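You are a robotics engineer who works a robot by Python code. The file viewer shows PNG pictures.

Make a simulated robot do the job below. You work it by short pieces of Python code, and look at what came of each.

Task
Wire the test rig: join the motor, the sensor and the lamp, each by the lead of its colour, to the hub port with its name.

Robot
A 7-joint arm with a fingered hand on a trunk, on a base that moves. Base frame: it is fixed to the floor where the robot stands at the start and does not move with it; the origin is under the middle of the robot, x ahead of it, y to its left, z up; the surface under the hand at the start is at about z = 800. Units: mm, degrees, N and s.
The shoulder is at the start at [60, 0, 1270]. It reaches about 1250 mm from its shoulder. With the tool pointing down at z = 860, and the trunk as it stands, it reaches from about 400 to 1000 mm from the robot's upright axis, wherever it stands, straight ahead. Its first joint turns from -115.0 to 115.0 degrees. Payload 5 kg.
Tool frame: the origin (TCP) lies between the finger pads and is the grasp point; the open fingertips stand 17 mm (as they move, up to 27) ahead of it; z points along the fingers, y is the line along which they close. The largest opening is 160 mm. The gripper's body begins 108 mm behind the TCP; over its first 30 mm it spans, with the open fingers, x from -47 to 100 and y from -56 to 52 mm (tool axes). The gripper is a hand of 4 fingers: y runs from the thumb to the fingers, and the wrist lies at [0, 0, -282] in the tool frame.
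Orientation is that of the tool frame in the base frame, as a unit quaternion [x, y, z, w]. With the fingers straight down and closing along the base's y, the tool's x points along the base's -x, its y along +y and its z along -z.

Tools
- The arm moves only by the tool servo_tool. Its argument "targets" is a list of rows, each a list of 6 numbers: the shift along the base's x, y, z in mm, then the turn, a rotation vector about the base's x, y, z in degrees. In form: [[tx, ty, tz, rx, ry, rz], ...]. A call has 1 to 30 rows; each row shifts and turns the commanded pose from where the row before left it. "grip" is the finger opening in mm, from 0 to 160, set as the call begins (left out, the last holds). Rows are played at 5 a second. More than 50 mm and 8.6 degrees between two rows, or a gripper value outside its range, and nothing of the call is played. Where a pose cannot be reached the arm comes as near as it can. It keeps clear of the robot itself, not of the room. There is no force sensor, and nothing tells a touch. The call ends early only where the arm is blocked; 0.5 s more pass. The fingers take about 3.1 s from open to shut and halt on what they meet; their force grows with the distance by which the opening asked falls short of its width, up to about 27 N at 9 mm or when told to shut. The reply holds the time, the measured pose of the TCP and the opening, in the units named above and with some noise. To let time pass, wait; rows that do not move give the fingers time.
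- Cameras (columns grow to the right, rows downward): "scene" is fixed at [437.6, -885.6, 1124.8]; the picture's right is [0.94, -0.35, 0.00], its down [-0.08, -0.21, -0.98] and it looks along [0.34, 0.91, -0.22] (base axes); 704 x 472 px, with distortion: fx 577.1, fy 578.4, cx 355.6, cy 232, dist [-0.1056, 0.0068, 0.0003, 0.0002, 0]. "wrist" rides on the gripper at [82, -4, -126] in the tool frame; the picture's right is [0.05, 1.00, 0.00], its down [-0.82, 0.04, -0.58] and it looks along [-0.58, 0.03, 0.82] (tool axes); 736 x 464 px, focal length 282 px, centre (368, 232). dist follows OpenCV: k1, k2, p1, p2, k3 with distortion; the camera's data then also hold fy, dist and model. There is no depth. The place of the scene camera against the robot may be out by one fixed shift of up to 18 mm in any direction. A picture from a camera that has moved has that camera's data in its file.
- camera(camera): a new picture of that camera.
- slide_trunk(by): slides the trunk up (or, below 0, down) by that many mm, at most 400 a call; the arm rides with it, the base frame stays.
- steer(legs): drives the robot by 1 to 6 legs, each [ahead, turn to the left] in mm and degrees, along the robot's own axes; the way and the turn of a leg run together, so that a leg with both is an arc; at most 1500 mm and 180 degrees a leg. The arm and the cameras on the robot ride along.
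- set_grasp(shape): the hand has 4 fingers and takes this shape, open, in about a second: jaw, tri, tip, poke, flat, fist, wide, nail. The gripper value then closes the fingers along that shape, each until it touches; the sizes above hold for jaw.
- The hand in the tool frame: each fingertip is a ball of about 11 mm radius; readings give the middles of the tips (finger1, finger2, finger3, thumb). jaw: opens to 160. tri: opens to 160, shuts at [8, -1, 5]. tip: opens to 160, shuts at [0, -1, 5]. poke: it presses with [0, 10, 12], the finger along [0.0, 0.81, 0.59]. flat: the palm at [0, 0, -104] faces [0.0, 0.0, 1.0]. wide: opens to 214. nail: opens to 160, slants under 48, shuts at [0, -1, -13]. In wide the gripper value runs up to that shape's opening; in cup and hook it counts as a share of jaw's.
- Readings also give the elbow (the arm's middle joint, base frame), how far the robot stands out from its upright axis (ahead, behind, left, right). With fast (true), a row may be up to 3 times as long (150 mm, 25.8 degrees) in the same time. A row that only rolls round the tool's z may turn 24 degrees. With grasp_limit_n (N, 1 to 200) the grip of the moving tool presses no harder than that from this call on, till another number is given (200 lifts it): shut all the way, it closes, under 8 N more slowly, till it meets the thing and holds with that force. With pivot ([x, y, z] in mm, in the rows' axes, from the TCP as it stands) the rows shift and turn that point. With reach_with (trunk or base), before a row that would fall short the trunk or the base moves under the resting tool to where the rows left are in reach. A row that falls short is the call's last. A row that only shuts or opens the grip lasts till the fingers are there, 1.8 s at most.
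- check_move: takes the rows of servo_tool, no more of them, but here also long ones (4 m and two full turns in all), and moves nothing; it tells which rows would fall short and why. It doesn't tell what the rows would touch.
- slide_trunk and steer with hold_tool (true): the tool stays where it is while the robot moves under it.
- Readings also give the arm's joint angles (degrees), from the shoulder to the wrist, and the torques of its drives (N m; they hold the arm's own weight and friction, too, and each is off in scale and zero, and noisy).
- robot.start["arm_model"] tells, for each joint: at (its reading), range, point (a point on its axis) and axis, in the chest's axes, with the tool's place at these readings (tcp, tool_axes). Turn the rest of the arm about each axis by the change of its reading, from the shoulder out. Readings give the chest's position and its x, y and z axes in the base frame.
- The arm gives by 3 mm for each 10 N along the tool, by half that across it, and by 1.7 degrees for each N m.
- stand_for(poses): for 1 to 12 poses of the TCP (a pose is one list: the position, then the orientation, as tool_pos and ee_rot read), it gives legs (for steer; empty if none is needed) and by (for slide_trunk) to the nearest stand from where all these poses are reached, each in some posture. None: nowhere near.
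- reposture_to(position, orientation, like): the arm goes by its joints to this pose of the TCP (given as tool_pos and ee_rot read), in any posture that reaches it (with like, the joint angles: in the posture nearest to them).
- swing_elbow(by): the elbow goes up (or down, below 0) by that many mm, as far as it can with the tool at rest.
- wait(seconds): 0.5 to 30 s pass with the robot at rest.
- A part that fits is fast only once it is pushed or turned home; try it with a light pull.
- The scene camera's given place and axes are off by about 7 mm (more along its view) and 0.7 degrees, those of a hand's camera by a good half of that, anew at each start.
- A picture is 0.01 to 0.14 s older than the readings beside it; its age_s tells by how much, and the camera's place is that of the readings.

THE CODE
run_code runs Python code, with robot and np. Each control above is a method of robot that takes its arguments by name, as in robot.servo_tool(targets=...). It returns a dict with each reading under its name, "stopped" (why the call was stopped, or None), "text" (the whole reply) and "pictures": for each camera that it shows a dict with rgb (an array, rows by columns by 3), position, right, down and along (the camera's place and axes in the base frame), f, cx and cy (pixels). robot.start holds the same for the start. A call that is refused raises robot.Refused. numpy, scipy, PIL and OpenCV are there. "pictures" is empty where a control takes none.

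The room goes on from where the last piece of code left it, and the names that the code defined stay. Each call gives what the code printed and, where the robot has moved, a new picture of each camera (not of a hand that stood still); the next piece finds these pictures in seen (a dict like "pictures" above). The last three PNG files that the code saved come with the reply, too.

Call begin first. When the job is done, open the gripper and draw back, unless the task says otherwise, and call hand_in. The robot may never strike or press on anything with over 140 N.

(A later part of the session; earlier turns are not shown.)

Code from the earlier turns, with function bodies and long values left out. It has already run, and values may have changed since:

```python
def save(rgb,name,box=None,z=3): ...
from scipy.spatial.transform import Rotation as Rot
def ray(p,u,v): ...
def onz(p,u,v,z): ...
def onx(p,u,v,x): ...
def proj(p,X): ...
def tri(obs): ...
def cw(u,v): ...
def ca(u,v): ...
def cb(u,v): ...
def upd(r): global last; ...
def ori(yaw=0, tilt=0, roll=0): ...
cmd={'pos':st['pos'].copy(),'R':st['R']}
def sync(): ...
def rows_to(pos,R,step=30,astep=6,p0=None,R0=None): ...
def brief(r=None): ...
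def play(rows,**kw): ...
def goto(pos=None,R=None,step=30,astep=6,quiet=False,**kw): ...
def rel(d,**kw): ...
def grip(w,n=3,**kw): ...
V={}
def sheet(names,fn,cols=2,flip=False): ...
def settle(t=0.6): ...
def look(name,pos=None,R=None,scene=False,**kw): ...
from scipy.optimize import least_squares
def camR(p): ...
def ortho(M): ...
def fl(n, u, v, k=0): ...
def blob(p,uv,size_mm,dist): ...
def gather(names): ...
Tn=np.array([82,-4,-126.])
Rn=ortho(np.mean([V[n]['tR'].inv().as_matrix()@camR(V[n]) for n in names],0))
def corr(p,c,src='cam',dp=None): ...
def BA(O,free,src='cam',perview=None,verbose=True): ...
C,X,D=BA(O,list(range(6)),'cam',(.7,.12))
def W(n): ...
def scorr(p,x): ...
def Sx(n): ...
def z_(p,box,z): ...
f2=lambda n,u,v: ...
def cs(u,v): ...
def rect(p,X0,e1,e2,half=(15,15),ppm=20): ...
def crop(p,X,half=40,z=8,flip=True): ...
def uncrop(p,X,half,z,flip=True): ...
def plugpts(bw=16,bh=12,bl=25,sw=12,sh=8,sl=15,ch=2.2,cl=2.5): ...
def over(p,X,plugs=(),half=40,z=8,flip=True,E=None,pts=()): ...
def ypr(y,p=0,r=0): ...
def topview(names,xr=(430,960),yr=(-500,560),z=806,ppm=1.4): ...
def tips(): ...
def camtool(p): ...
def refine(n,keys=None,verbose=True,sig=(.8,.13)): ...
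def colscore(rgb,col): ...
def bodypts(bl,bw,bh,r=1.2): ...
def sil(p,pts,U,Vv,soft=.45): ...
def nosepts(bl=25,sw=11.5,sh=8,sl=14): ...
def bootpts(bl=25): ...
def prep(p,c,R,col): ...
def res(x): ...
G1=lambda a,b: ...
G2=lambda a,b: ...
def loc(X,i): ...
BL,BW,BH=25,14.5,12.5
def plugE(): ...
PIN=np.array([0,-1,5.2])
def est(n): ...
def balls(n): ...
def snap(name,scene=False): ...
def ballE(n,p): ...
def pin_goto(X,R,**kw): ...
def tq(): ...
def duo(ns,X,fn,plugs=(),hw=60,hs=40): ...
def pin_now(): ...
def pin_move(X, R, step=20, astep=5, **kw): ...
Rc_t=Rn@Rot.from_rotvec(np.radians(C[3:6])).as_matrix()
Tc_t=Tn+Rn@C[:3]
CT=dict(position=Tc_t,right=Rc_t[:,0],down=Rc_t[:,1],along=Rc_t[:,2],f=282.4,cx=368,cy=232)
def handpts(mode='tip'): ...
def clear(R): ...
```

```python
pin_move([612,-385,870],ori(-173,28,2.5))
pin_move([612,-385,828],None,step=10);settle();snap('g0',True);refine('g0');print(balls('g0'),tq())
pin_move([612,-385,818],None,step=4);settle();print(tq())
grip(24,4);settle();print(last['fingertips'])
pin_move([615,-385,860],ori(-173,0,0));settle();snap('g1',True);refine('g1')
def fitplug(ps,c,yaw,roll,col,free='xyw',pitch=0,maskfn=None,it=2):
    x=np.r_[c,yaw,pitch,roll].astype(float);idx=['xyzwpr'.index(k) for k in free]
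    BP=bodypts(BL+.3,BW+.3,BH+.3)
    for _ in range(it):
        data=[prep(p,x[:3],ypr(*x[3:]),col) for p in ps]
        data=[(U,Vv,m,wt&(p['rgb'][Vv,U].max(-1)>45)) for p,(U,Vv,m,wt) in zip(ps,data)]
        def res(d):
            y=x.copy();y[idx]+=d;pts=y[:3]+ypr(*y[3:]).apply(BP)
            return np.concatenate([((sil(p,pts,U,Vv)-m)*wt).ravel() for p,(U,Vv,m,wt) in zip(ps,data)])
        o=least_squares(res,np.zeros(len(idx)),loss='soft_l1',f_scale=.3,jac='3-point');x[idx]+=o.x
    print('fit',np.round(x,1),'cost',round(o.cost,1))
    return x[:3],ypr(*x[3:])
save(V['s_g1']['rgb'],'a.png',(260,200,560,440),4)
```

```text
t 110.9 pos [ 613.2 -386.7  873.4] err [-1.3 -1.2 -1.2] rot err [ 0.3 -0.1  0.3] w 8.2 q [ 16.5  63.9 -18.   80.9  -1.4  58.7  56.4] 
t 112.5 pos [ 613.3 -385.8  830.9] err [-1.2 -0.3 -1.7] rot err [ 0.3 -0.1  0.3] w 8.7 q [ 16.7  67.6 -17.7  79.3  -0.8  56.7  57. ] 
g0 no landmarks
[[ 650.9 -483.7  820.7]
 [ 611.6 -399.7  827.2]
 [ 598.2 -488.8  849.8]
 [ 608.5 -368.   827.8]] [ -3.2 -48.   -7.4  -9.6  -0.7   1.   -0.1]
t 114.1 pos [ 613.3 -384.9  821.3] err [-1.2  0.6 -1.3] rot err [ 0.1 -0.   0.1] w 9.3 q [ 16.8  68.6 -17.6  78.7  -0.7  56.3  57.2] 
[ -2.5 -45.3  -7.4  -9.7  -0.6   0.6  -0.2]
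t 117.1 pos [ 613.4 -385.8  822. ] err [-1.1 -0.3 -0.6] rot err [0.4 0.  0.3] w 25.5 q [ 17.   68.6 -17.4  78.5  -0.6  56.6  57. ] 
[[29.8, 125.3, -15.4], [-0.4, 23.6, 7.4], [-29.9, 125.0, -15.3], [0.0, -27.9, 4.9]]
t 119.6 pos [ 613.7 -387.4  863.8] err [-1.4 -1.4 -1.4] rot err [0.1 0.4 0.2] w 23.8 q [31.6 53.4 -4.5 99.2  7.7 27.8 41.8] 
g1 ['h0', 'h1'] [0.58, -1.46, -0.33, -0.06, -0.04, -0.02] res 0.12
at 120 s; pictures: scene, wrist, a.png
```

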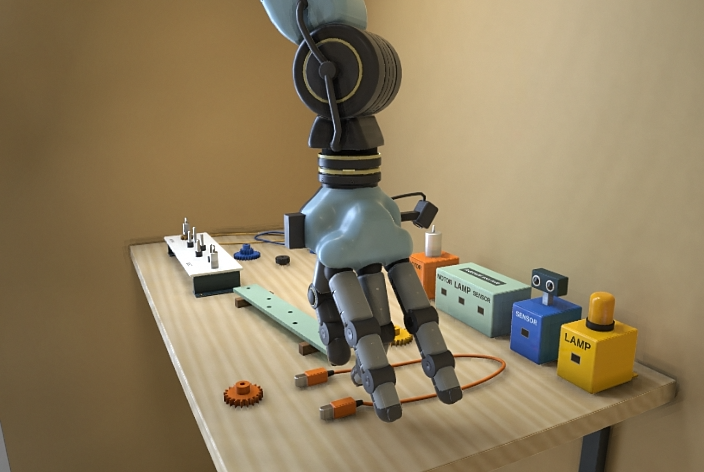

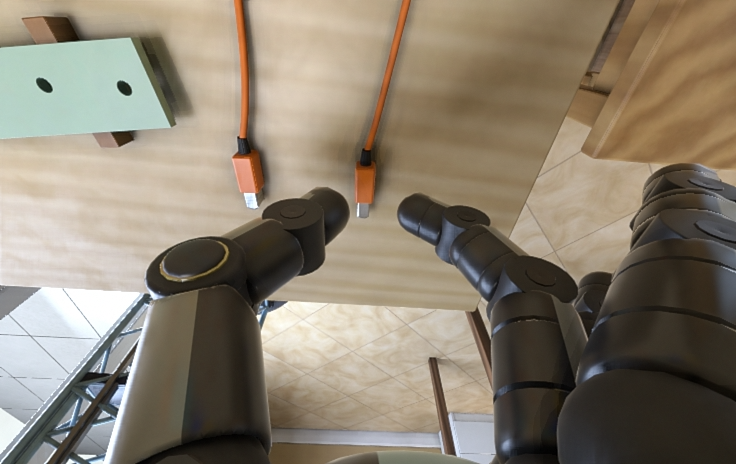

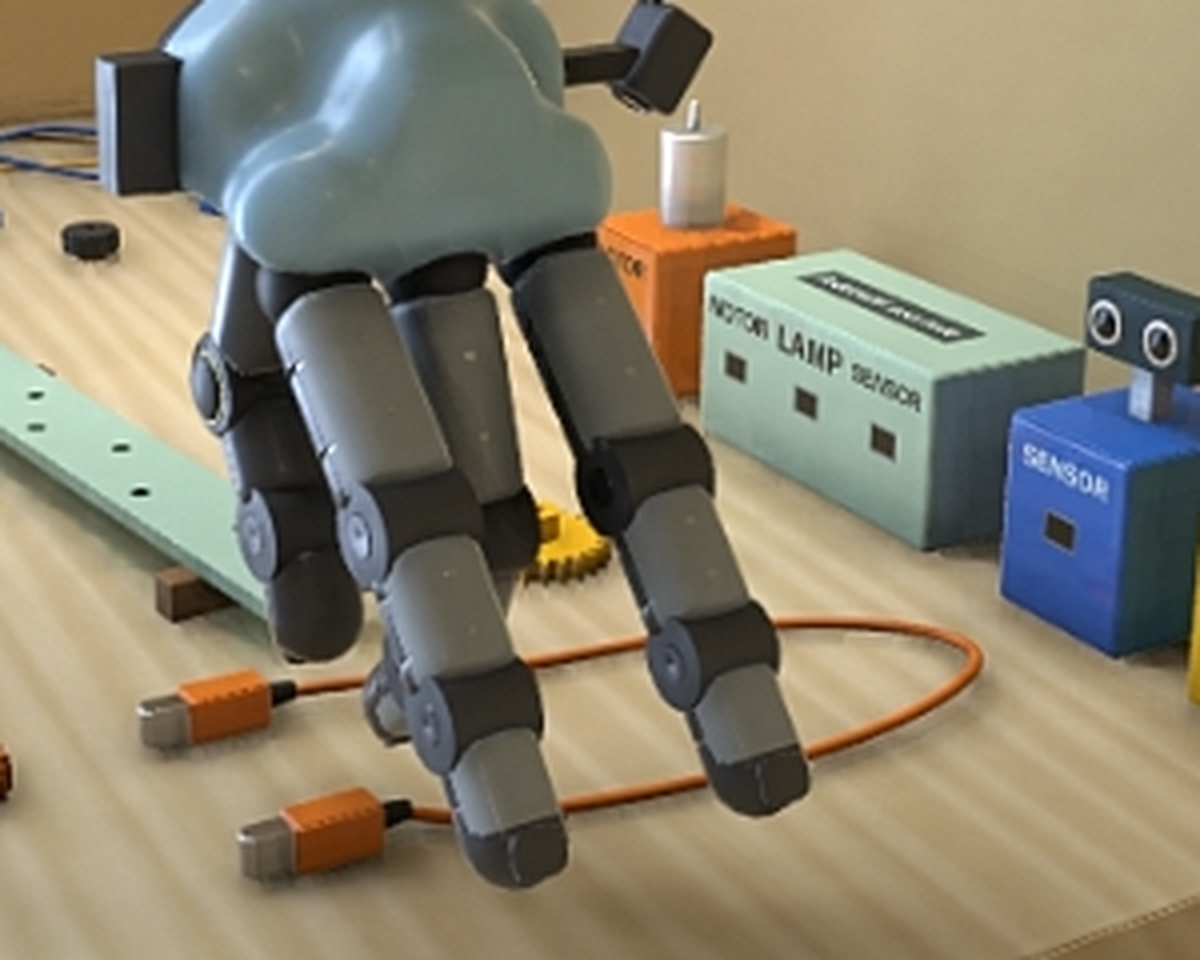

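```python
cA,RA=fitplug([W('g1'),Sx('g1')],[608,-384,810.3],187,90,'o')
def ball_goto(i,X,R,**kw):
    return goto(np.array(X)-R.apply(np.array(FT[i])),R,**kw)
grip(110,6);settle();FT=np.array(last['fingertips']);print(FT)
yawA=RA.as_euler('ZYX',degrees=True)[0];R1=ori(yawA,0,6);sd=RA.apply([0,0,1.]);sd=np.cross([0,0,1.],RA.apply([1,0,0]));print(sd)
X0=cA+[0,0,0]-sd*1;X0[2]=840
ball_goto(3,X0,R1);settle();snap('g2',True);refine('g2');b=balls('g2')[3];print(b,tq());off=X0-b;print('off',off)
X0[2]=829;ball_goto(3,X0+off,R1,step=3);settle();snap('g3',True);refine('g3');print(balls('g3')[3],tq())
rel(sd*8,step=2);settle();snap('g4',True);refine('g4');print(balls('g4')[3],tq())
duo(['g2','g3','g4'],cA,'a.png')
```

```text
fit [ 608.2 -383.3  810.3  187.8    0.    90. ] cost 5.6
t 123.1 pos [ 613.6 -387.5  863.6] err [-1.5 -1.5 -1.6] rot err [0.1 0.4 0.2] w 108.3 q [31.6 53.4 -4.5 99.2  7.7 27.9 41.8] 
[[ 29.8 125.3 -15.4]
 [  0.7  65.    6.6]
 [-29.9 125.  -15.3]
 [ -0.3 -67.8   4. ]]
[ 0.1 -1.   0. ]
t 124.8 pos [ 616.2 -448.1  849.4] err [-1.3  0.6 -1.7] rot err [ 0.4  0.1 -0.1] w 108.3 q [31.4 56.4 -8.  95.5  5.9 24.7 41.3] 
g2 no landmarks
[ 607.8 -382.2  839.2] [ -1.  -45.2  -5.1  -9.8  -0.3   0.3  -0.2]
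off [ 0.3 -0.1  0.8]
t 126.6 pos [ 617.2 -449.   838.8] err [-0.5 -0.2 -2.1] rot err [ 0.2  0.2 -0.1] w 108.3 q [31.4 57.4 -8.  95.1  6.  24.1 41.3] 
g3 no landmarks
[ 608.5 -381.3  829.3] [ -3.6 -45.   -4.9  -9.4  -0.2   0.1   0. ]
t 128.6 pos [ 618.4 -457.7  838.7] err [-0.4 -1.  -2.2] rot err [ 0.4  0.1 -0.1] w 111.0 q [32.  57.8 -7.9 94.   6.  24.7 40.9] 
g4 no landmarks
[ 609.4 -390.3  829.1] [ -1.1 -45.9  -5.4 -10.   -0.4   0.4  -0.1]
at 129 s; pictures: scene, wrist, a.png
```

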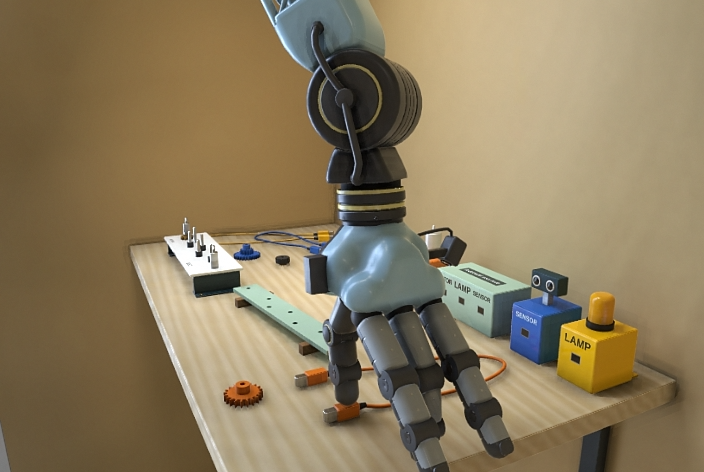

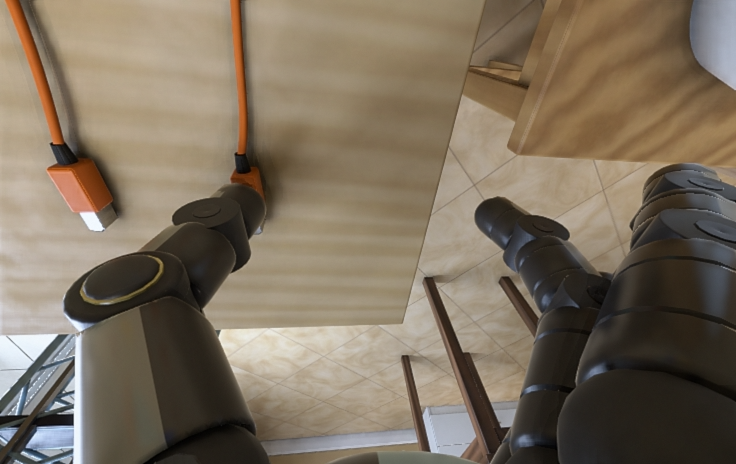

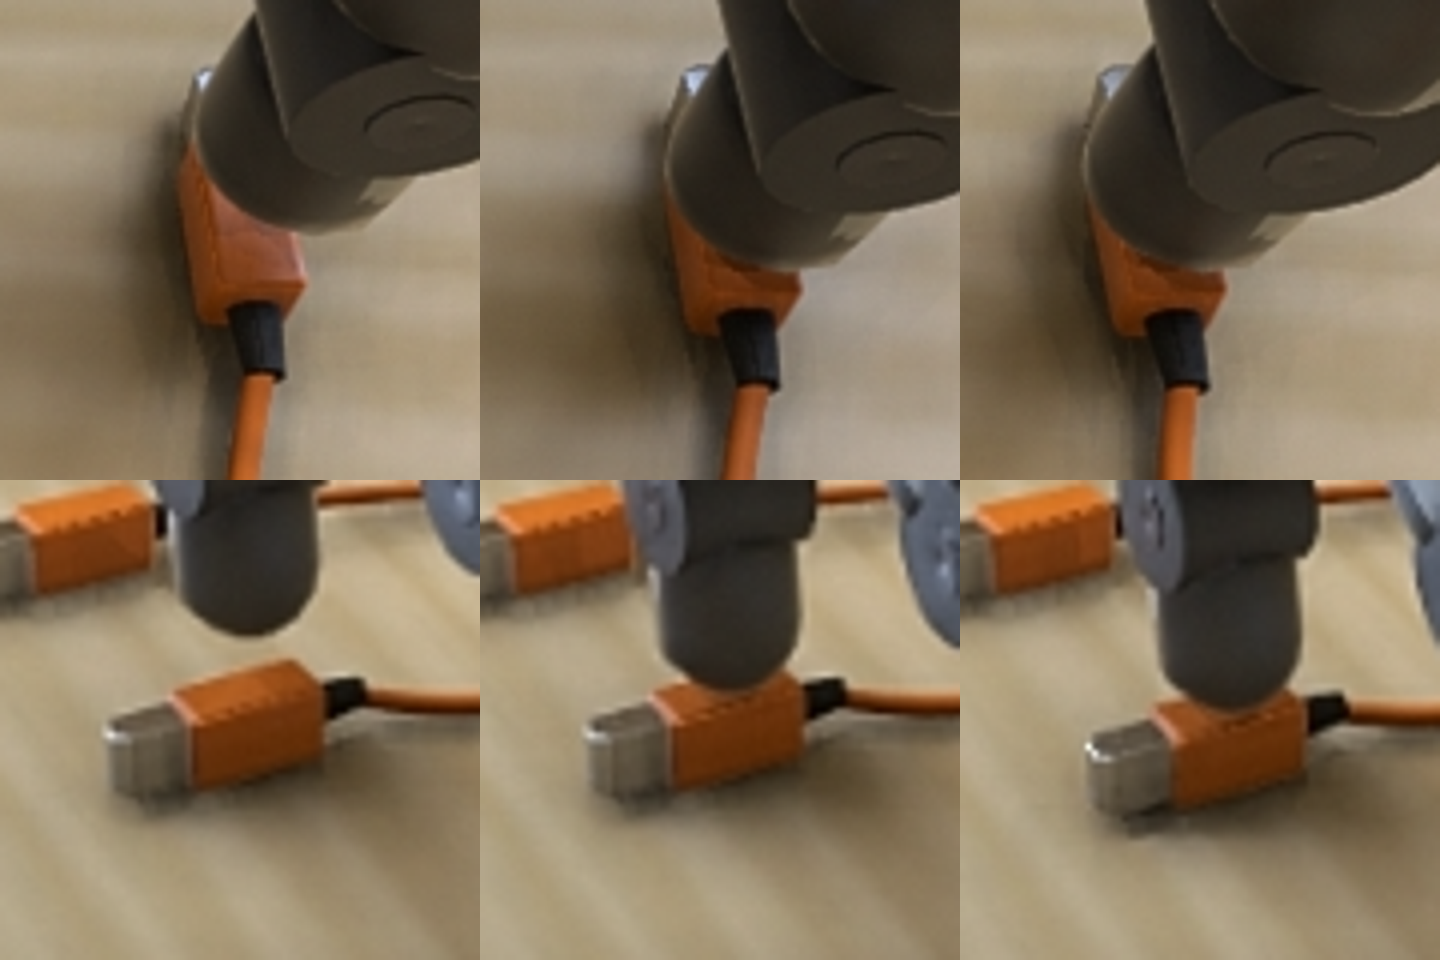

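```python
rel([0,0,6],step=3);rel(sd*7.5,step=4);settle();snap('g5',True)
rel([0,0,-6.3],step=2);settle();snap('g6',True);print(balls('g6')[3],tq())
rel(sd*6,step=1.5);settle();snap('g7',True);print(balls('g7')[3],tq())
duo(['g5','g6','g7'],cA+sd*10,'a.png')
```

```text
t 129.9 pos [ 619.5 -457.3  844.6] err [ 0.7 -0.6 -2.3] rot err [ 0.2  0.1 -0.1] w 111.4 q [31.9 57.2 -8.  94.2  6.  25.  40.9] 
t 130.6 pos [ 618.7 -464.4  844.5] err [-1.1 -0.3 -2.4] rot err [ 0.2  0.2 -0.1] w 111.4 q [32.4 57.4 -8.  93.5  5.9 25.6 40.5] 
t 132.4 pos [ 619.2 -464.7  838.9] err [-0.6 -0.6 -1.7] rot err [ 0.5  0.1 -0. ] w 111.3 q [32.6 58.  -7.8 93.1  6.  25.4 40.4] 
[ 609.8 -398.1  830.3] [ -2.1 -44.   -5.5  -9.2  -0.    0.3   0.1]
t 134.3 pos [ 620.  -470.4  838.5] err [-0.7 -0.3 -2.1] rot err [ 0.6  0.1 -0. ] w 111.4 q [33.1 58.4 -7.7 92.2  6.  26.  40. ] 
[ 611.2 -404.8  829.7] [ -1.1 -44.3  -5.5  -9.   -0.4   0.4  -0.3]
at 135 s; pictures: scene, wrist, a.png
```

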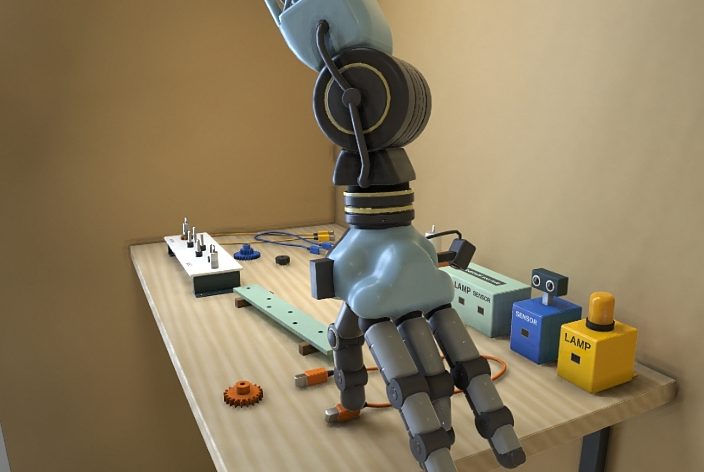

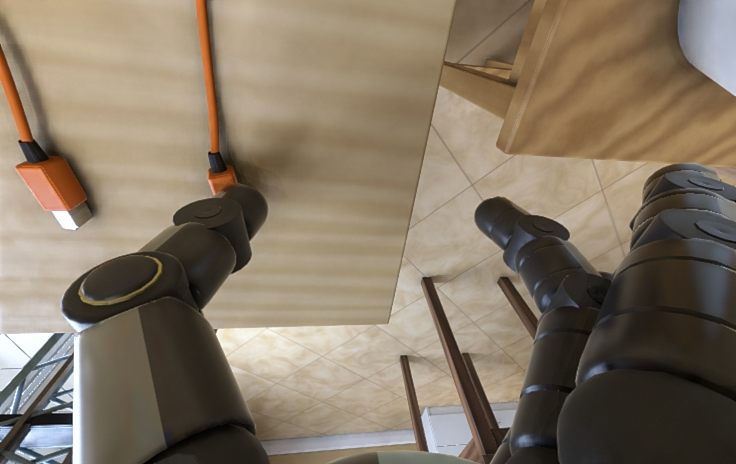

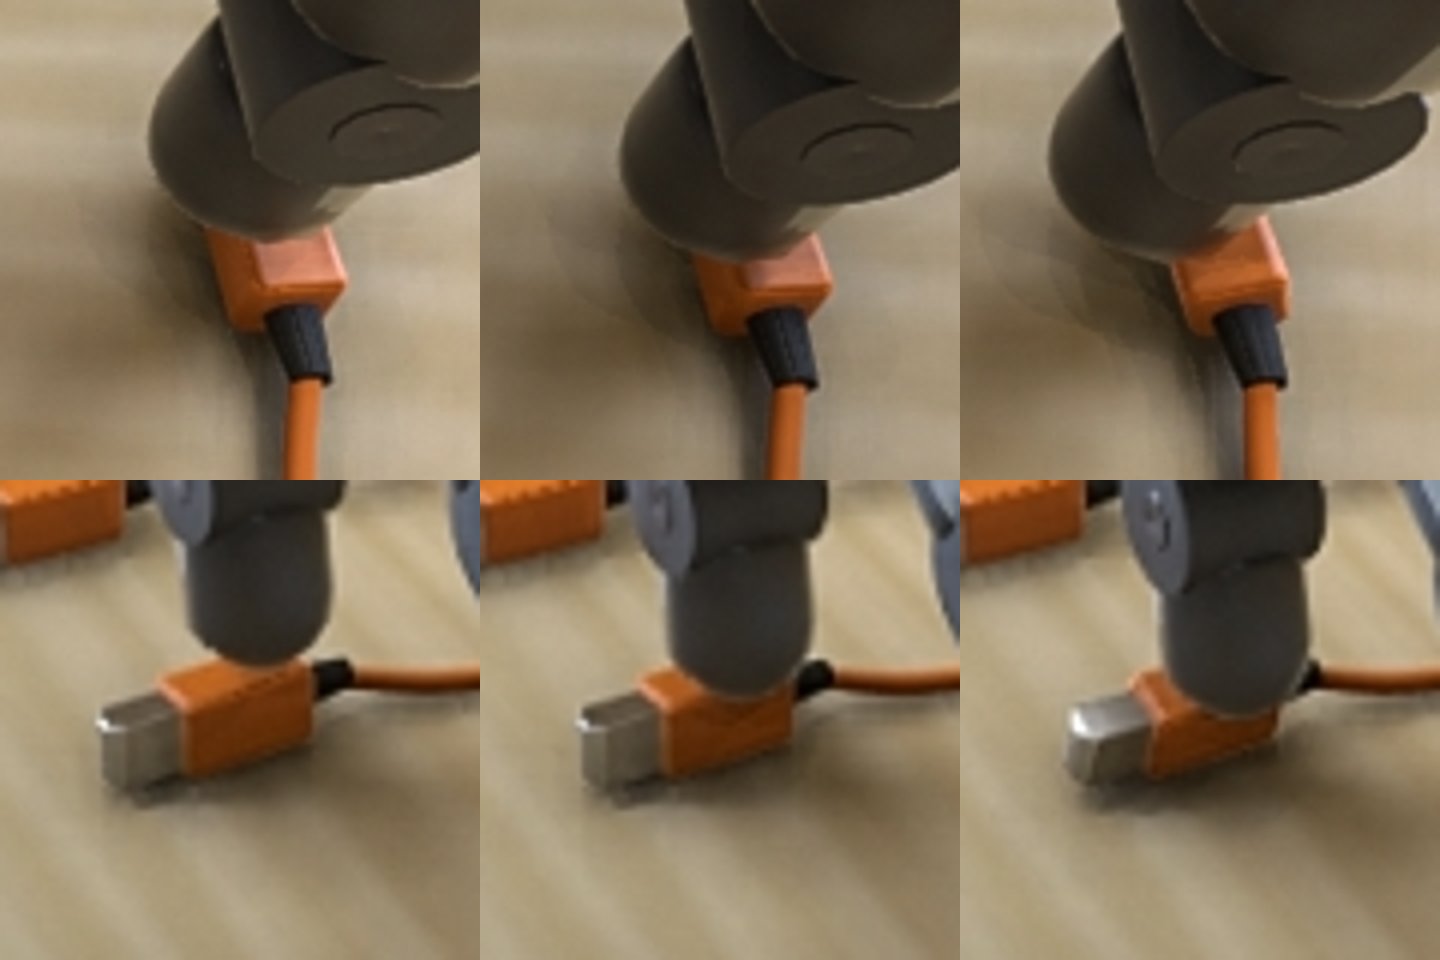

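```python
rel(sd*5+[0,0,-.8],step=1.5);settle();snap('g8',True)
rel(sd*4+[0,0,-1.2],step=1.5);settle();snap('g9',True)
rel(sd*4+[0,0,-2],step=1.5);settle();snap('g10',True);print(balls('g10')[3],tq())
duo(['g8','g9','g10'],cA+sd*18,'a.png')
```

```text
t 136.6 pos [ 619.8 -475.4  836.8] err [-1.5 -0.4 -3. ] rot err [ 0.6  0.2 -0. ] w 111.0 q [33.3 58.7 -7.8 91.7  5.9 26.1 39.9] 
t 138.4 pos [ 621.1 -479.9  836.5] err [-0.8 -0.9 -2.1] rot err [ 0.2  0.2 -0.1] w 111.7 q [33.4 59.  -7.9 91.2  5.9 26.2 39.8] 
t 140.0 pos [ 622.4 -483.6  834.1] err [-0.  -0.6 -2.5] rot err [ 0.2  0.1 -0.1] w 111.7 q [33.7 59.3 -7.9 90.6  5.9 26.4 39.6] 
[ 613.2 -416.4  825.2] [ -2.5 -46.2  -4.3 -10.8  -0.3   0.3  -0.1]
at 141 s; pictures: scene, wrist, a.png
```

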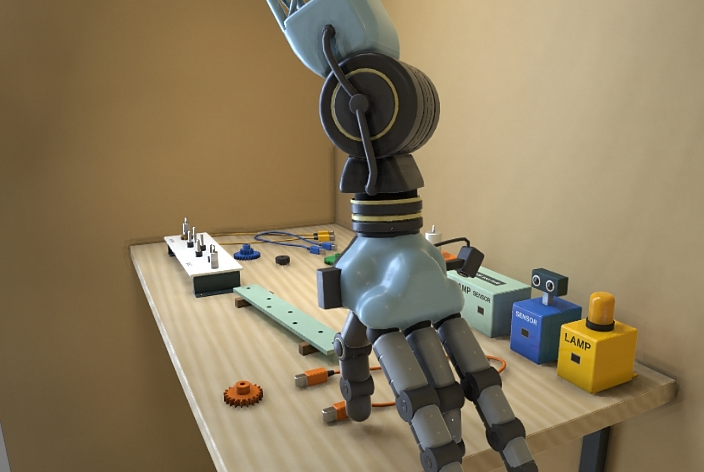

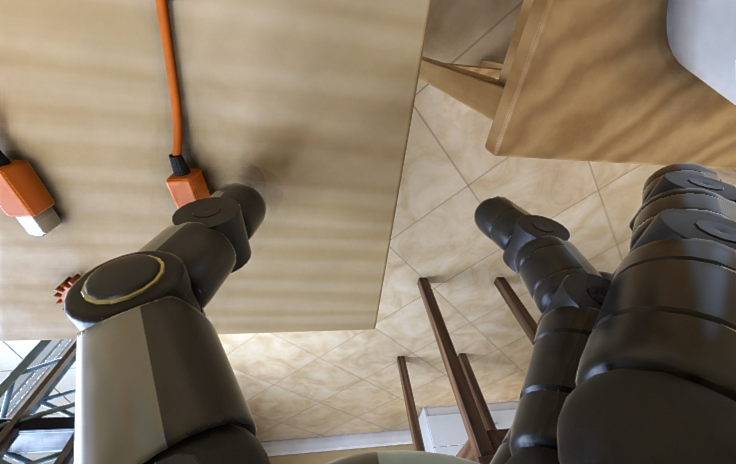

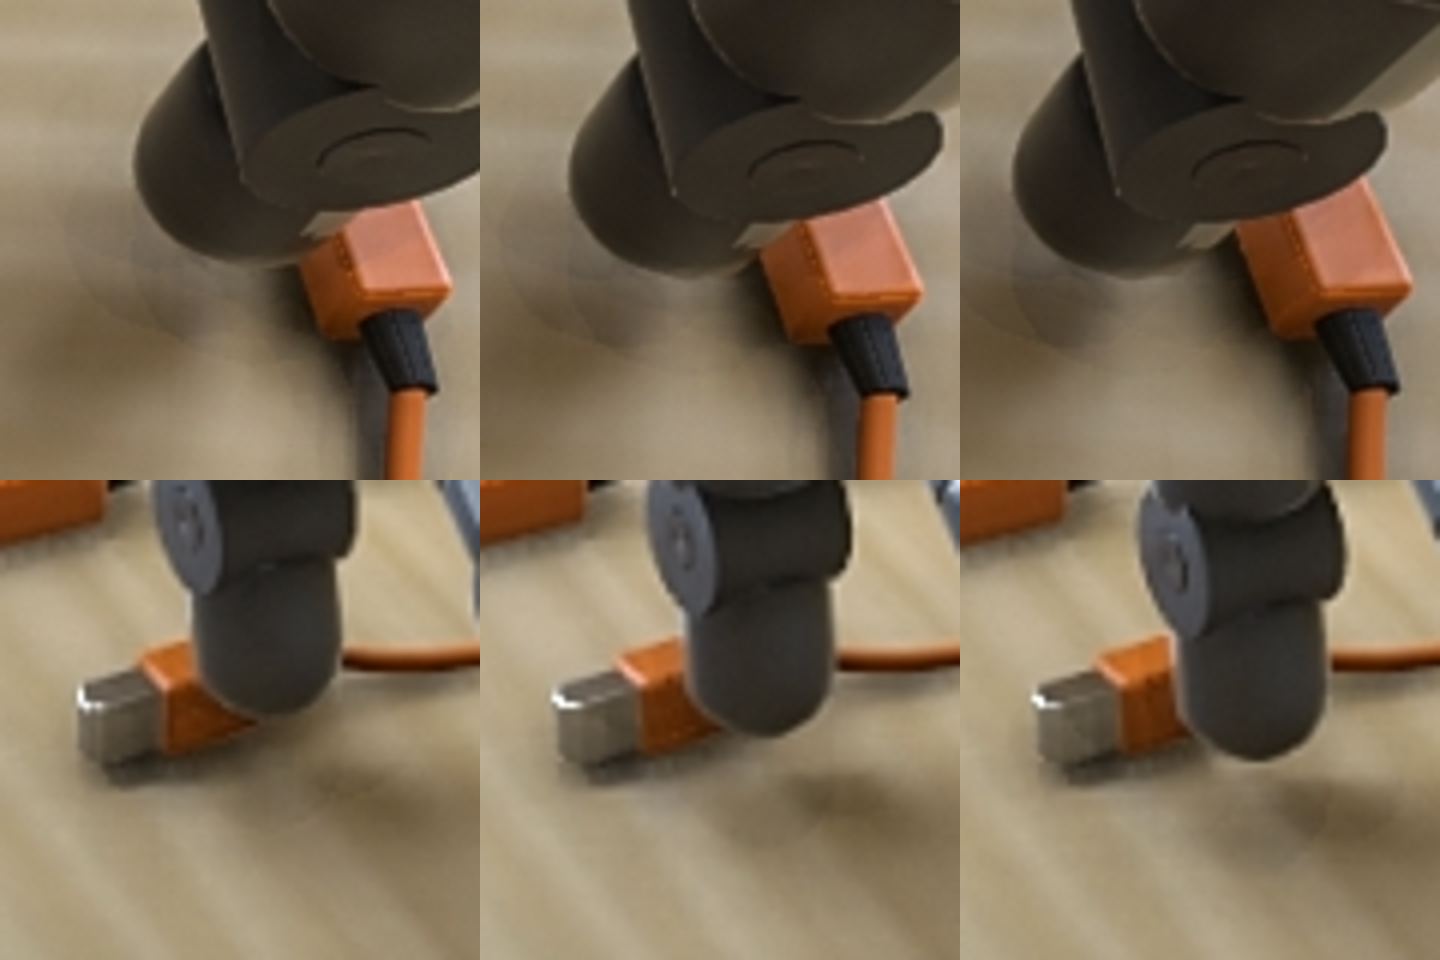

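```python
rel([0,0,18],step=6)
X0=cA+sd*4;X0[2]=842;ball_goto(3,X0,R1);settle();snap('g11',True)
cA,RA=fitplug([Sx('g11')],cA+sd*9,187.8,90,'o')
b=balls('g11')[3];off=X0-b;print(off)
X0=cA-sd*5.5;X0[2]=836;ball_goto(3,X0+off,R1,step=4);settle();snap('g12',True);print(balls('g12')[3]-cA)
X0[2]=828.6;ball_goto(3,X0+off,R1,step=2);settle();snap('g13',True);print(balls('g13')[3]-cA,tq())
rel(-sd*6+[0,0,-.2],step=1.5);settle();snap('g14',True);print(balls('g14')[3]-cA,tq())
rel(-sd*5+[0,0,-.7],step=1.5);settle();snap('g15',True);print(balls('g15')[3]-cA,tq())
duo(['g13','g14','g15'],cA,'a.png')
```

```text
t 141.6 pos [ 622.2 -481.4  851.3] err [-0.2  1.6 -3.3] rot err [ 0.1  0.1 -0.1] w 111.7 q [33.5 57.7 -8.1 91.3  5.9 27.4 39.6] 
t 142.4 pos [ 618.1 -452.6  849.3] err [-0.   1.  -3.8] rot err [ 0.1  0.1 -0.1] w 111.7 q [31.4 56.4 -8.3 95.1  6.3 24.9 40.8] 
fit [ 608.9 -388.4  810.3  191.5    0.    90. ] cost 1.4
[-0.2 -2.1  1.8]
t 143.7 pos [ 616.3 -451.7  845.2] err [-1.1 -0.3 -3.6] rot err [ 0.2  0.1 -0.1] w 111.7 q [31.4 56.8 -8.3 95.2  6.4 24.6 40.8] 
[ 0.8  3.8 26. ]
t 145.3 pos [ 616.4 -452.1  840.2] err [-1.  -0.7 -1.2] rot err [ 0.2  0.2 -0.1] w 111.7 q [31.5 57.3 -8.2 94.9  6.5 24.3 40.8] 
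[-0.6  2.8 19.2] [ -2.3 -45.7  -5.9  -9.1  -0.2   0.3  -0.2]
t 147.2 pos [ 615.6 -445.9  839.8] err [-1.  -0.5 -1.4] rot err [ 0.1  0.1 -0.1] w 111.7 q [31.  57.1 -8.3 95.6  6.6 23.7 41. ] 
[-2.5  9.1 17.8] [ -2.3 -43.6  -5.8  -9.8  -0.2   0.2  -0.1]
t 149.0 pos [ 614.5 -441.5  839.7] err [-1.4 -1.  -0.8] rot err [ 0.1  0.1 -0.1] w 111.7 q [30.7 57.  -8.3 96.2  6.7 23.3 41.2] 
[-2.4 14.1 17.7] [ -1.5 -44.   -5.   -8.8  -0.2   0.3   0.1]
at 150 s; pictures: scene, wrist, a.png
```

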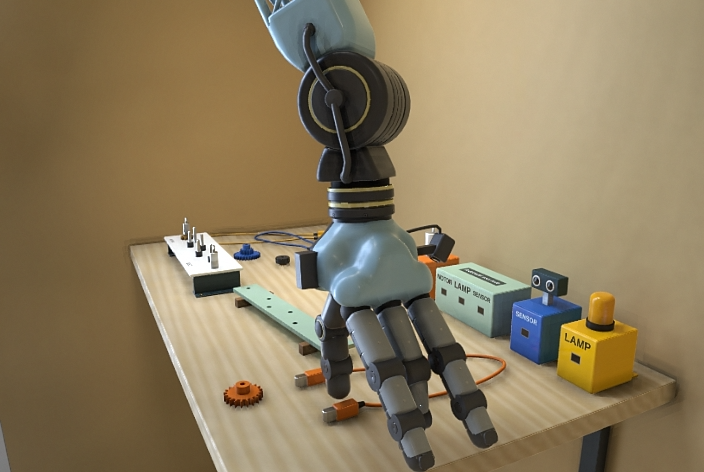

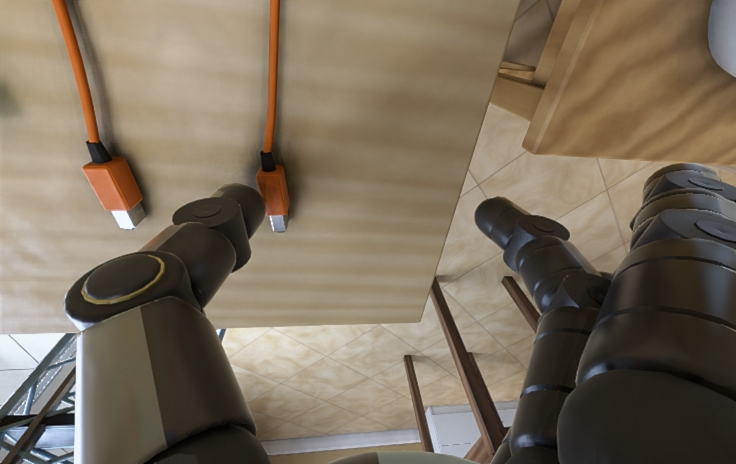

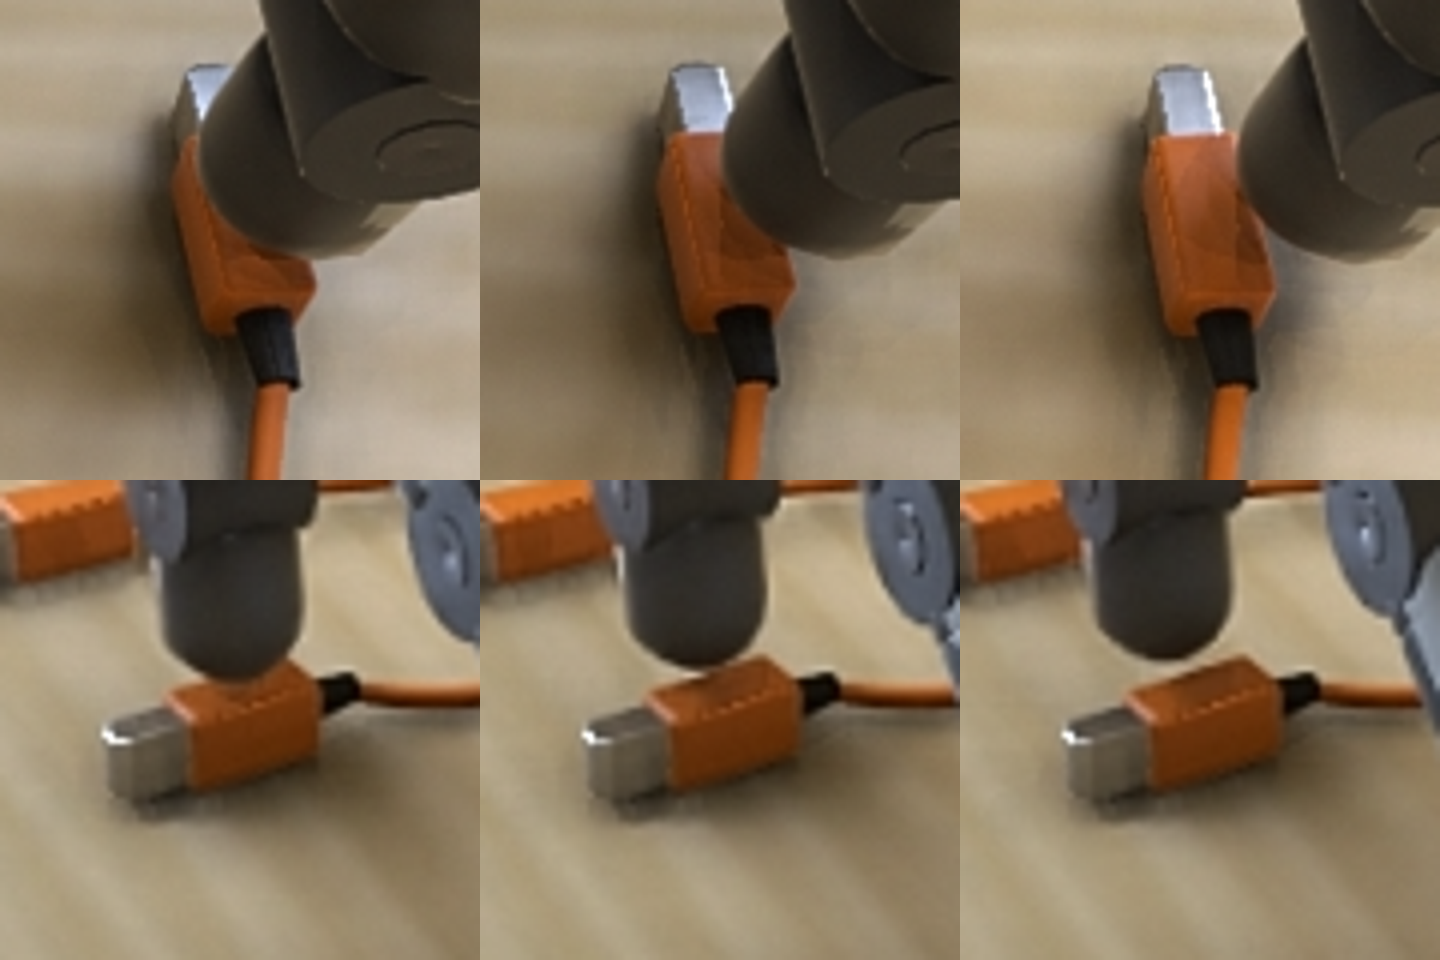

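```python
rel([0,0,5],step=4,quiet=True)
X0=cA-sd*6.5;X0[2]=834;ball_goto(3,X0+off,R1,step=4)
X0[2]=826.4;ball_goto(3,X0+off,R1,step=2);settle();snap('g13',True);print(balls('g13')[3]-cA,tq())
rel(-sd*6+[0,0,-.2],step=1.5);settle();snap('g14',True);print(balls('g14')[3]-cA,tq())
rel(-sd*5+[0,0,-.7],step=1.5);settle();snap('g15',True);print(balls('g15')[3]-cA,tq())
duo(['g13','g14','g15'],cA,'a.png')
```

```text
t 151.3 pos [ 616.9 -451.6  844. ] err [-0.3 -1.2 -2.8] rot err [ 0.2  0.1 -0.1] w 111.7 q [31.9 56.7 -7.5 95.2  4.8 24.6 42.1] 
t 152.5 pos [ 617.8 -450.9  836.9] err [ 0.6 -0.5 -2.3] rot err [ 0.4  0.3 -0. ] w 111.6 q [32.  57.4 -7.4 94.9  4.9 24.2 42. ] 
[-1.1  5.1 16.4] [ -2.  -45.6  -4.5 -10.2  -0.3  -0.1  -0.1]
t 154.4 pos [ 615.9 -445.8  839.2] err [-0.5 -1.3  0.2] rot err [ 0.5  0.2 -0. ] w 111.4 q [31.7 57.1 -7.4 95.5  5.1 23.9 42.1] 
[-1.4  8.5 17.5] [ -2.4 -43.2  -4.8  -9.6  -0.1   0.1  -0.2]
t 156.3 pos [ 613.7 -440.5  838.1] err [-2.  -1.  -0.2] rot err [ 0.5  0.2 -0.1] w 111.0 q [31.5 56.9 -7.4 96.2  5.2 23.4 42.3] 
[-2.9 14.5 17.4] [ -1.7 -42.1  -4.8  -9.4  -0.2   0.2  -0. ]
at 157 s; pictures: scene, wrist, a.png
```

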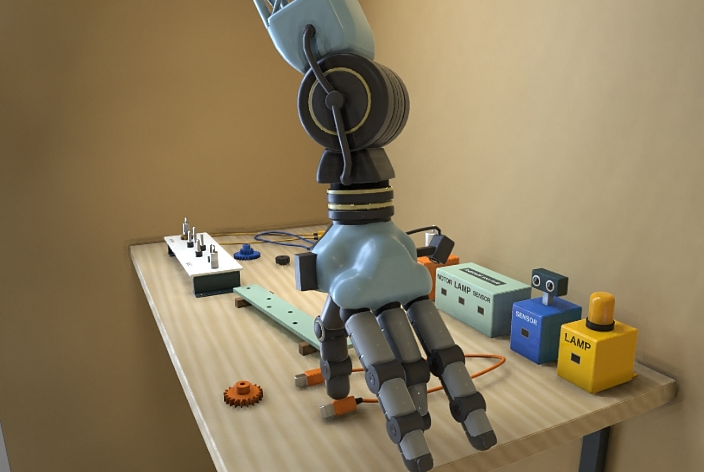

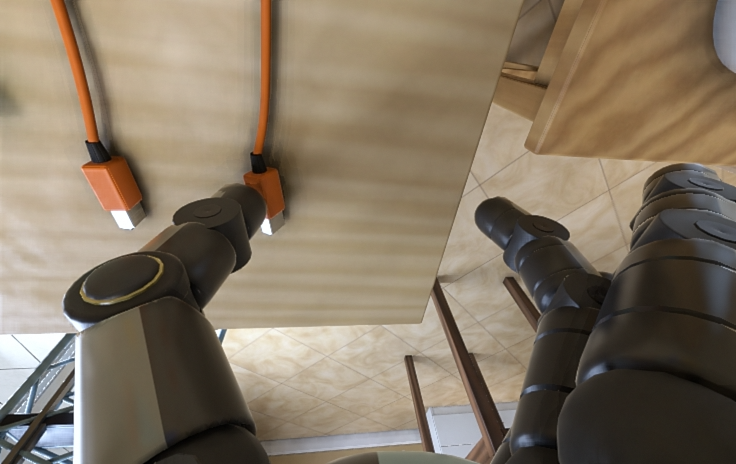

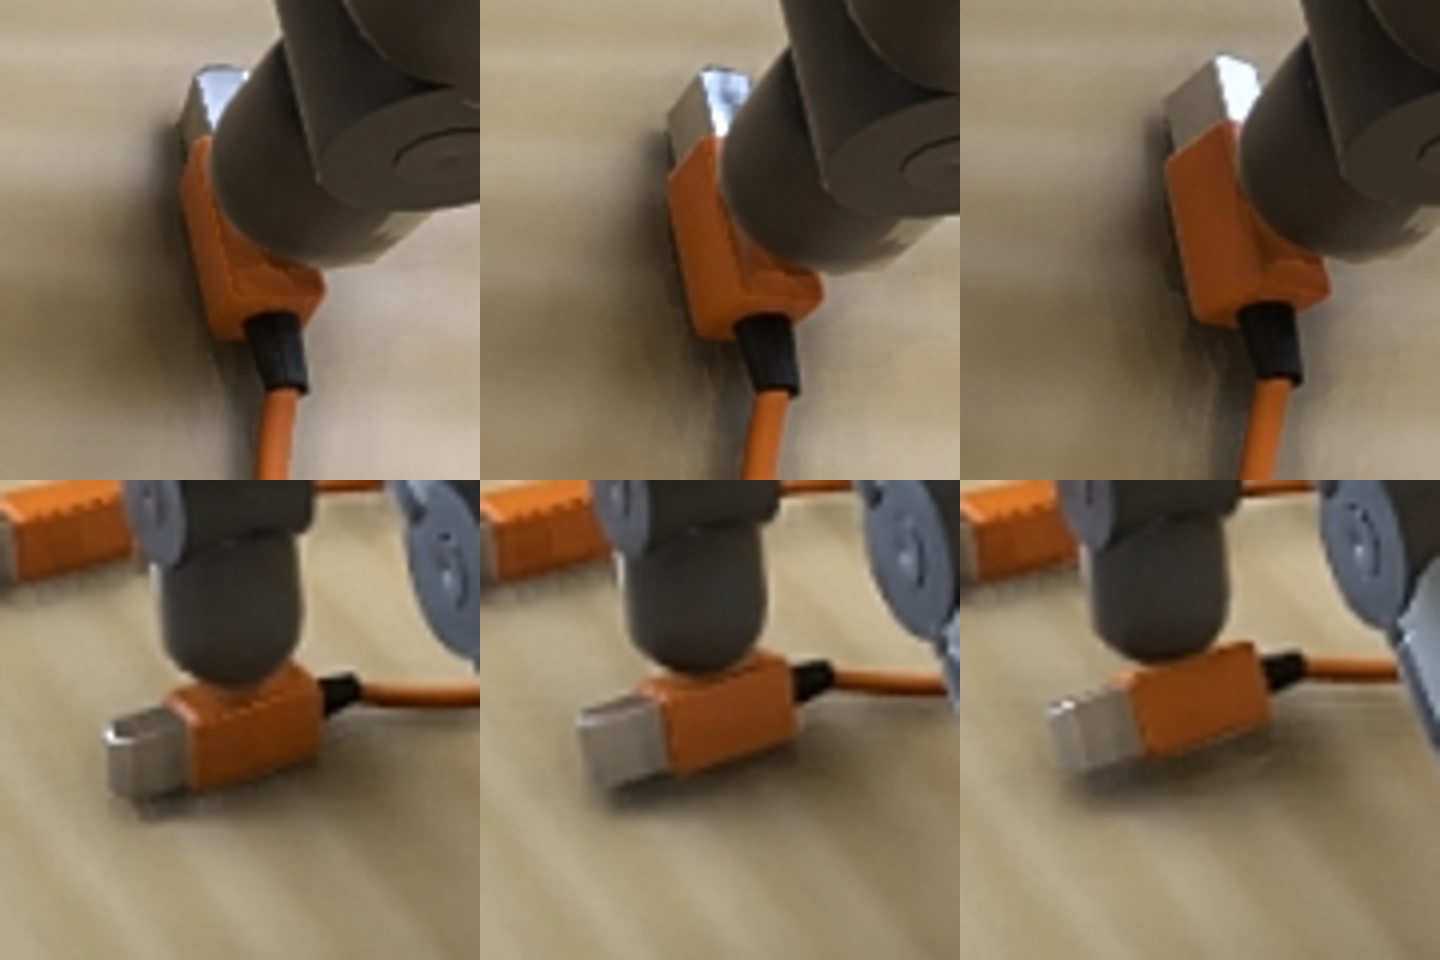

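```python
rel(-sd*5+[0,0,-.8],step=1.5);settle();snap('g16',True);print(balls('g16')[3]-cA,tq())
rel(-sd*4+[0,0,-1.3],step=1.5);settle();snap('g17',True);print(balls('g17')[3]-cA,tq())
rel(-sd*3+[0,0,-1.8],step=1.5);settle();snap('g18',True);print(balls('g18')[3]-cA,tq())
duo(['g16','g17','g18'],cA-sd*10,'a.png')
```

```text
t 157.9 pos [ 613.8 -436.6  835. ] err [-1.3 -2.  -2.5] rot err [ 0.2  0.2 -0.1] w 111.1 q [31.  56.8 -7.5 96.8  5.2 22.9 42.6] 
[-2.6 18.7 16.2] [ -3.8 -44.6  -5.7  -9.   -0.4   0.2   0. ]
t 159.6 pos [ 614.3 -431.3  833.9] err [-0.2 -0.7 -2.3] rot err [ 0.1  0.2 -0.1] w 111.1 q [30.7 56.8 -7.6 97.3  5.3 22.4 42.8] 
[-4.  22.7 16.2] [ -3.  -45.4  -5.4  -9.5  -0.2   0.2  -0.1]
t 161.2 pos [ 614.  -429.7  832.6] err [-0.1 -2.1 -1.8] rot err [ 0.1  0.2 -0.1] w 111.1 q [30.4 56.8 -7.6 97.5  5.4 22.2 43. ] 
[-3.6 27.1 12.2] [ -2.3 -45.3  -4.5 -10.4  -0.    0.2  -0.2]
at 162 s; pictures: scene, wrist, a.png
```

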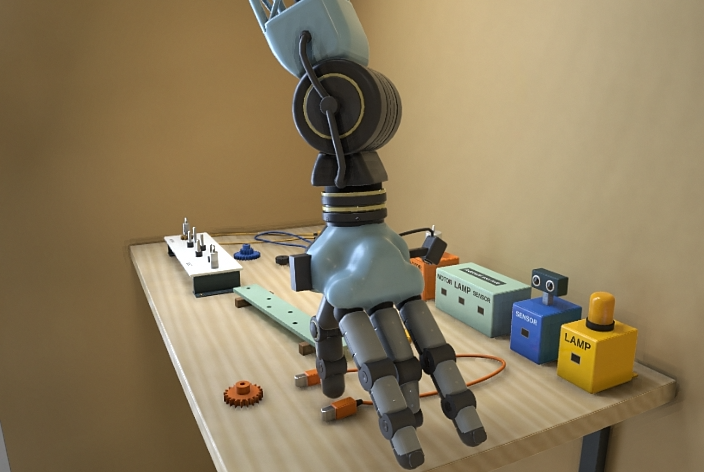

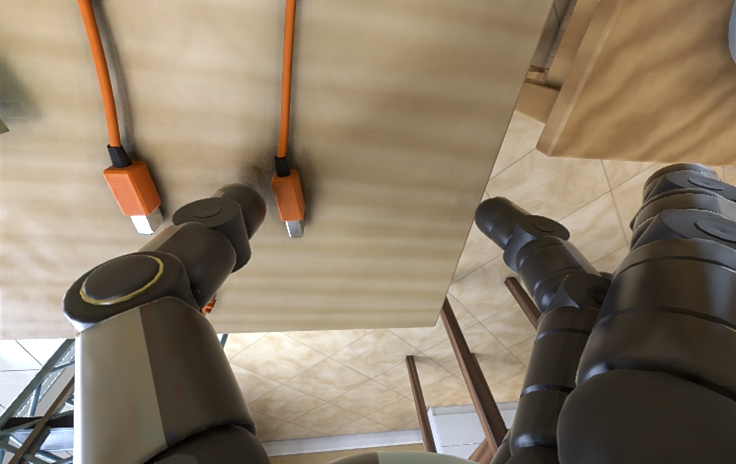

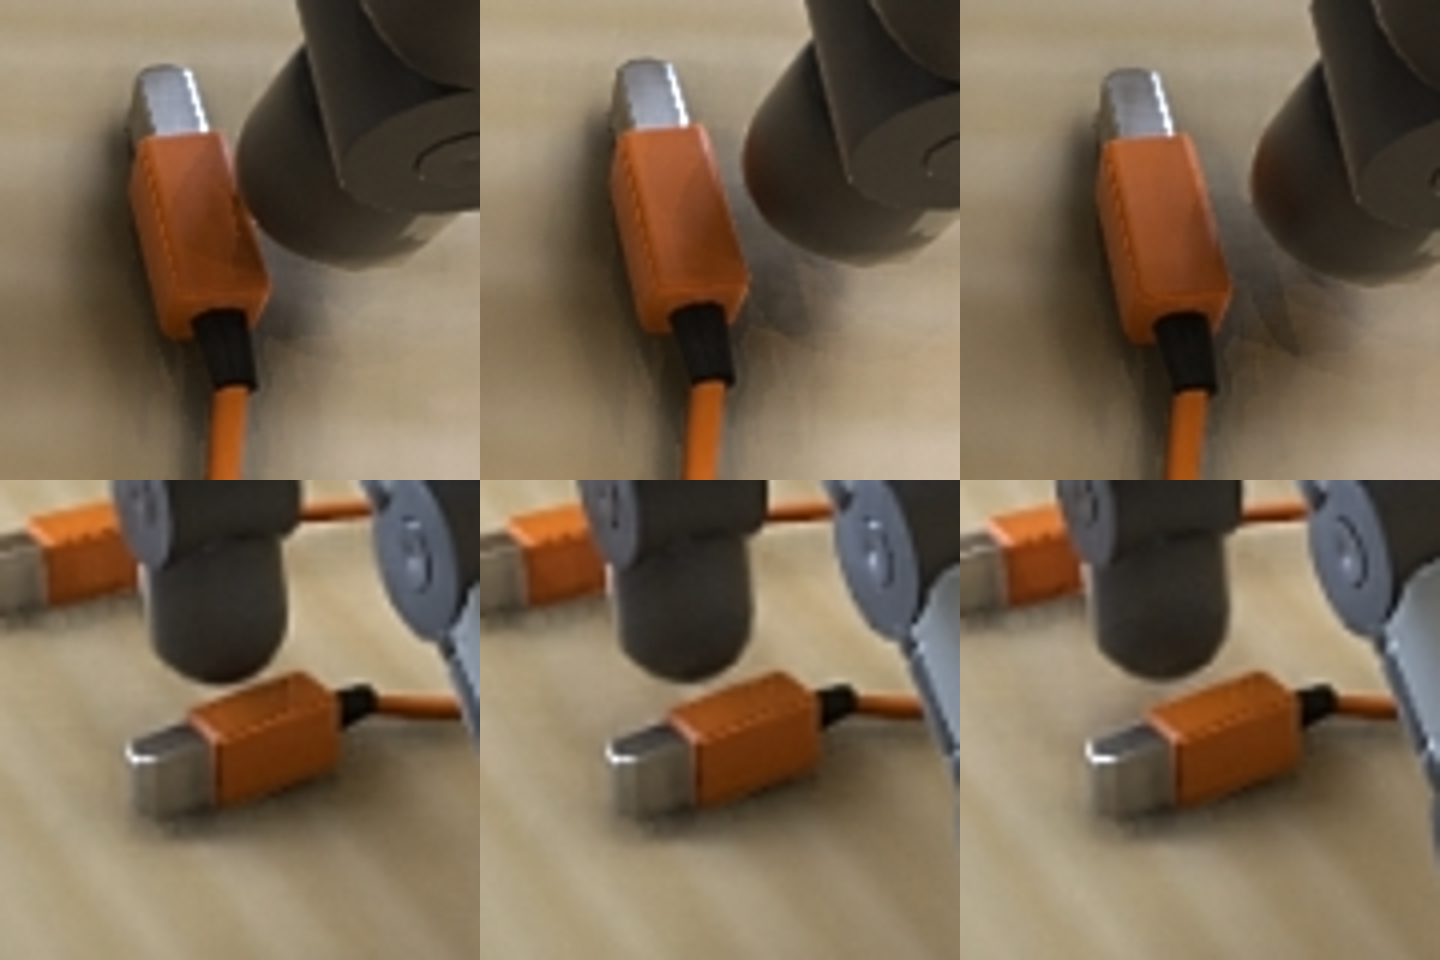

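```python
rel([0,0,14],step=4,quiet=True)
X0=cA-sd*12;X0[2]=838;ball_goto(3,X0+off,R1,step=4);settle();snap('g11',True)
cA,RA=fitplug([Sx('g11')],cA,191,90,'o')
cW,RW=fitplug([W('g11')],cA,191,90,'o')
print((balls('g11')[3]-cW)@sd,(X0-cA)@sd)
X0=cA-sd*3.8;X0[2]=834;ball_goto(3,X0+off,R1,step=4)
X0[2]=826.0;ball_goto(3,X0+off,R1,step=2);settle();snap('g13',True);print(balls('g13')[3]-cA,tq())
rel(-sd*8,step=1.5);settle();snap('g14',True);print(balls('g14')[3]-cA,tq())
rel(-sd*8,step=1.5);settle();snap('g15',True);print(balls('g15')[3]-cA,tq())
duo(['g13','g14','g15'],cA-sd*5,'a.png')
```

```text
t 164.3 pos [ 615.3 -446.6  849.8] err [-1.2 -1.6 -1. ] rot err [ 0.2  0.2 -0.1] w 111.1 q [31.5 56.  -7.7 96.1  5.2 24.4 42. ] 
fit [ 608.3 -385.   810.3  194.     0.    90. ] cost 1.4
fit [ 607.  -384.3  810.3  191.8    0.    90. ] cost 11.0
-5.304446840781226 -8.587128271868213
t 165.7 pos [ 615.6 -452.6  844.9] err [-1.4 -2.9 -1.9] rot err [ 0.2  0.2 -0.1] w 111.1 q [31.9 56.5 -7.7 95.4  5.2 24.5 41.7] 
t 166.9 pos [ 616.5 -451.9  836.6] err [-0.5 -2.2 -2.2] rot err [ 0.5  0.3 -0. ] w 111.1 q [31.9 57.3 -7.6 95.   5.3 24.2 41.7] 
[-0.6  1.5 18.9] [ -1.6 -44.7  -5.3  -9.   -0.2   0.3  -0.1]
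t 169.2 pos [ 614.  -442.4  837.8] err [-1.9 -0.6 -1. ] rot err [ 0.4  0.2 -0.1] w 110.9 q [31.4 56.9 -7.6 96.1  5.5 23.5 42. ] 
[-2.6  8.  18.1] [ -2.3 -44.5  -4.3  -9.5  -0.4   0.5  -0.1]
t 171.4 pos [ 613.6 -435.2  836. ] err [-1.2 -1.3 -2.8] rot err [ 0.2  0.2 -0.1] w 111.6 q [30.7 56.7 -7.8 97.   5.6 22.8 42.4] 
[-3.  16.3 17.8] [ -2.3 -43.4  -4.9  -9.9  -0.1   0.3  -0.1]
at 172 s; pictures: scene, wrist, a.png
```

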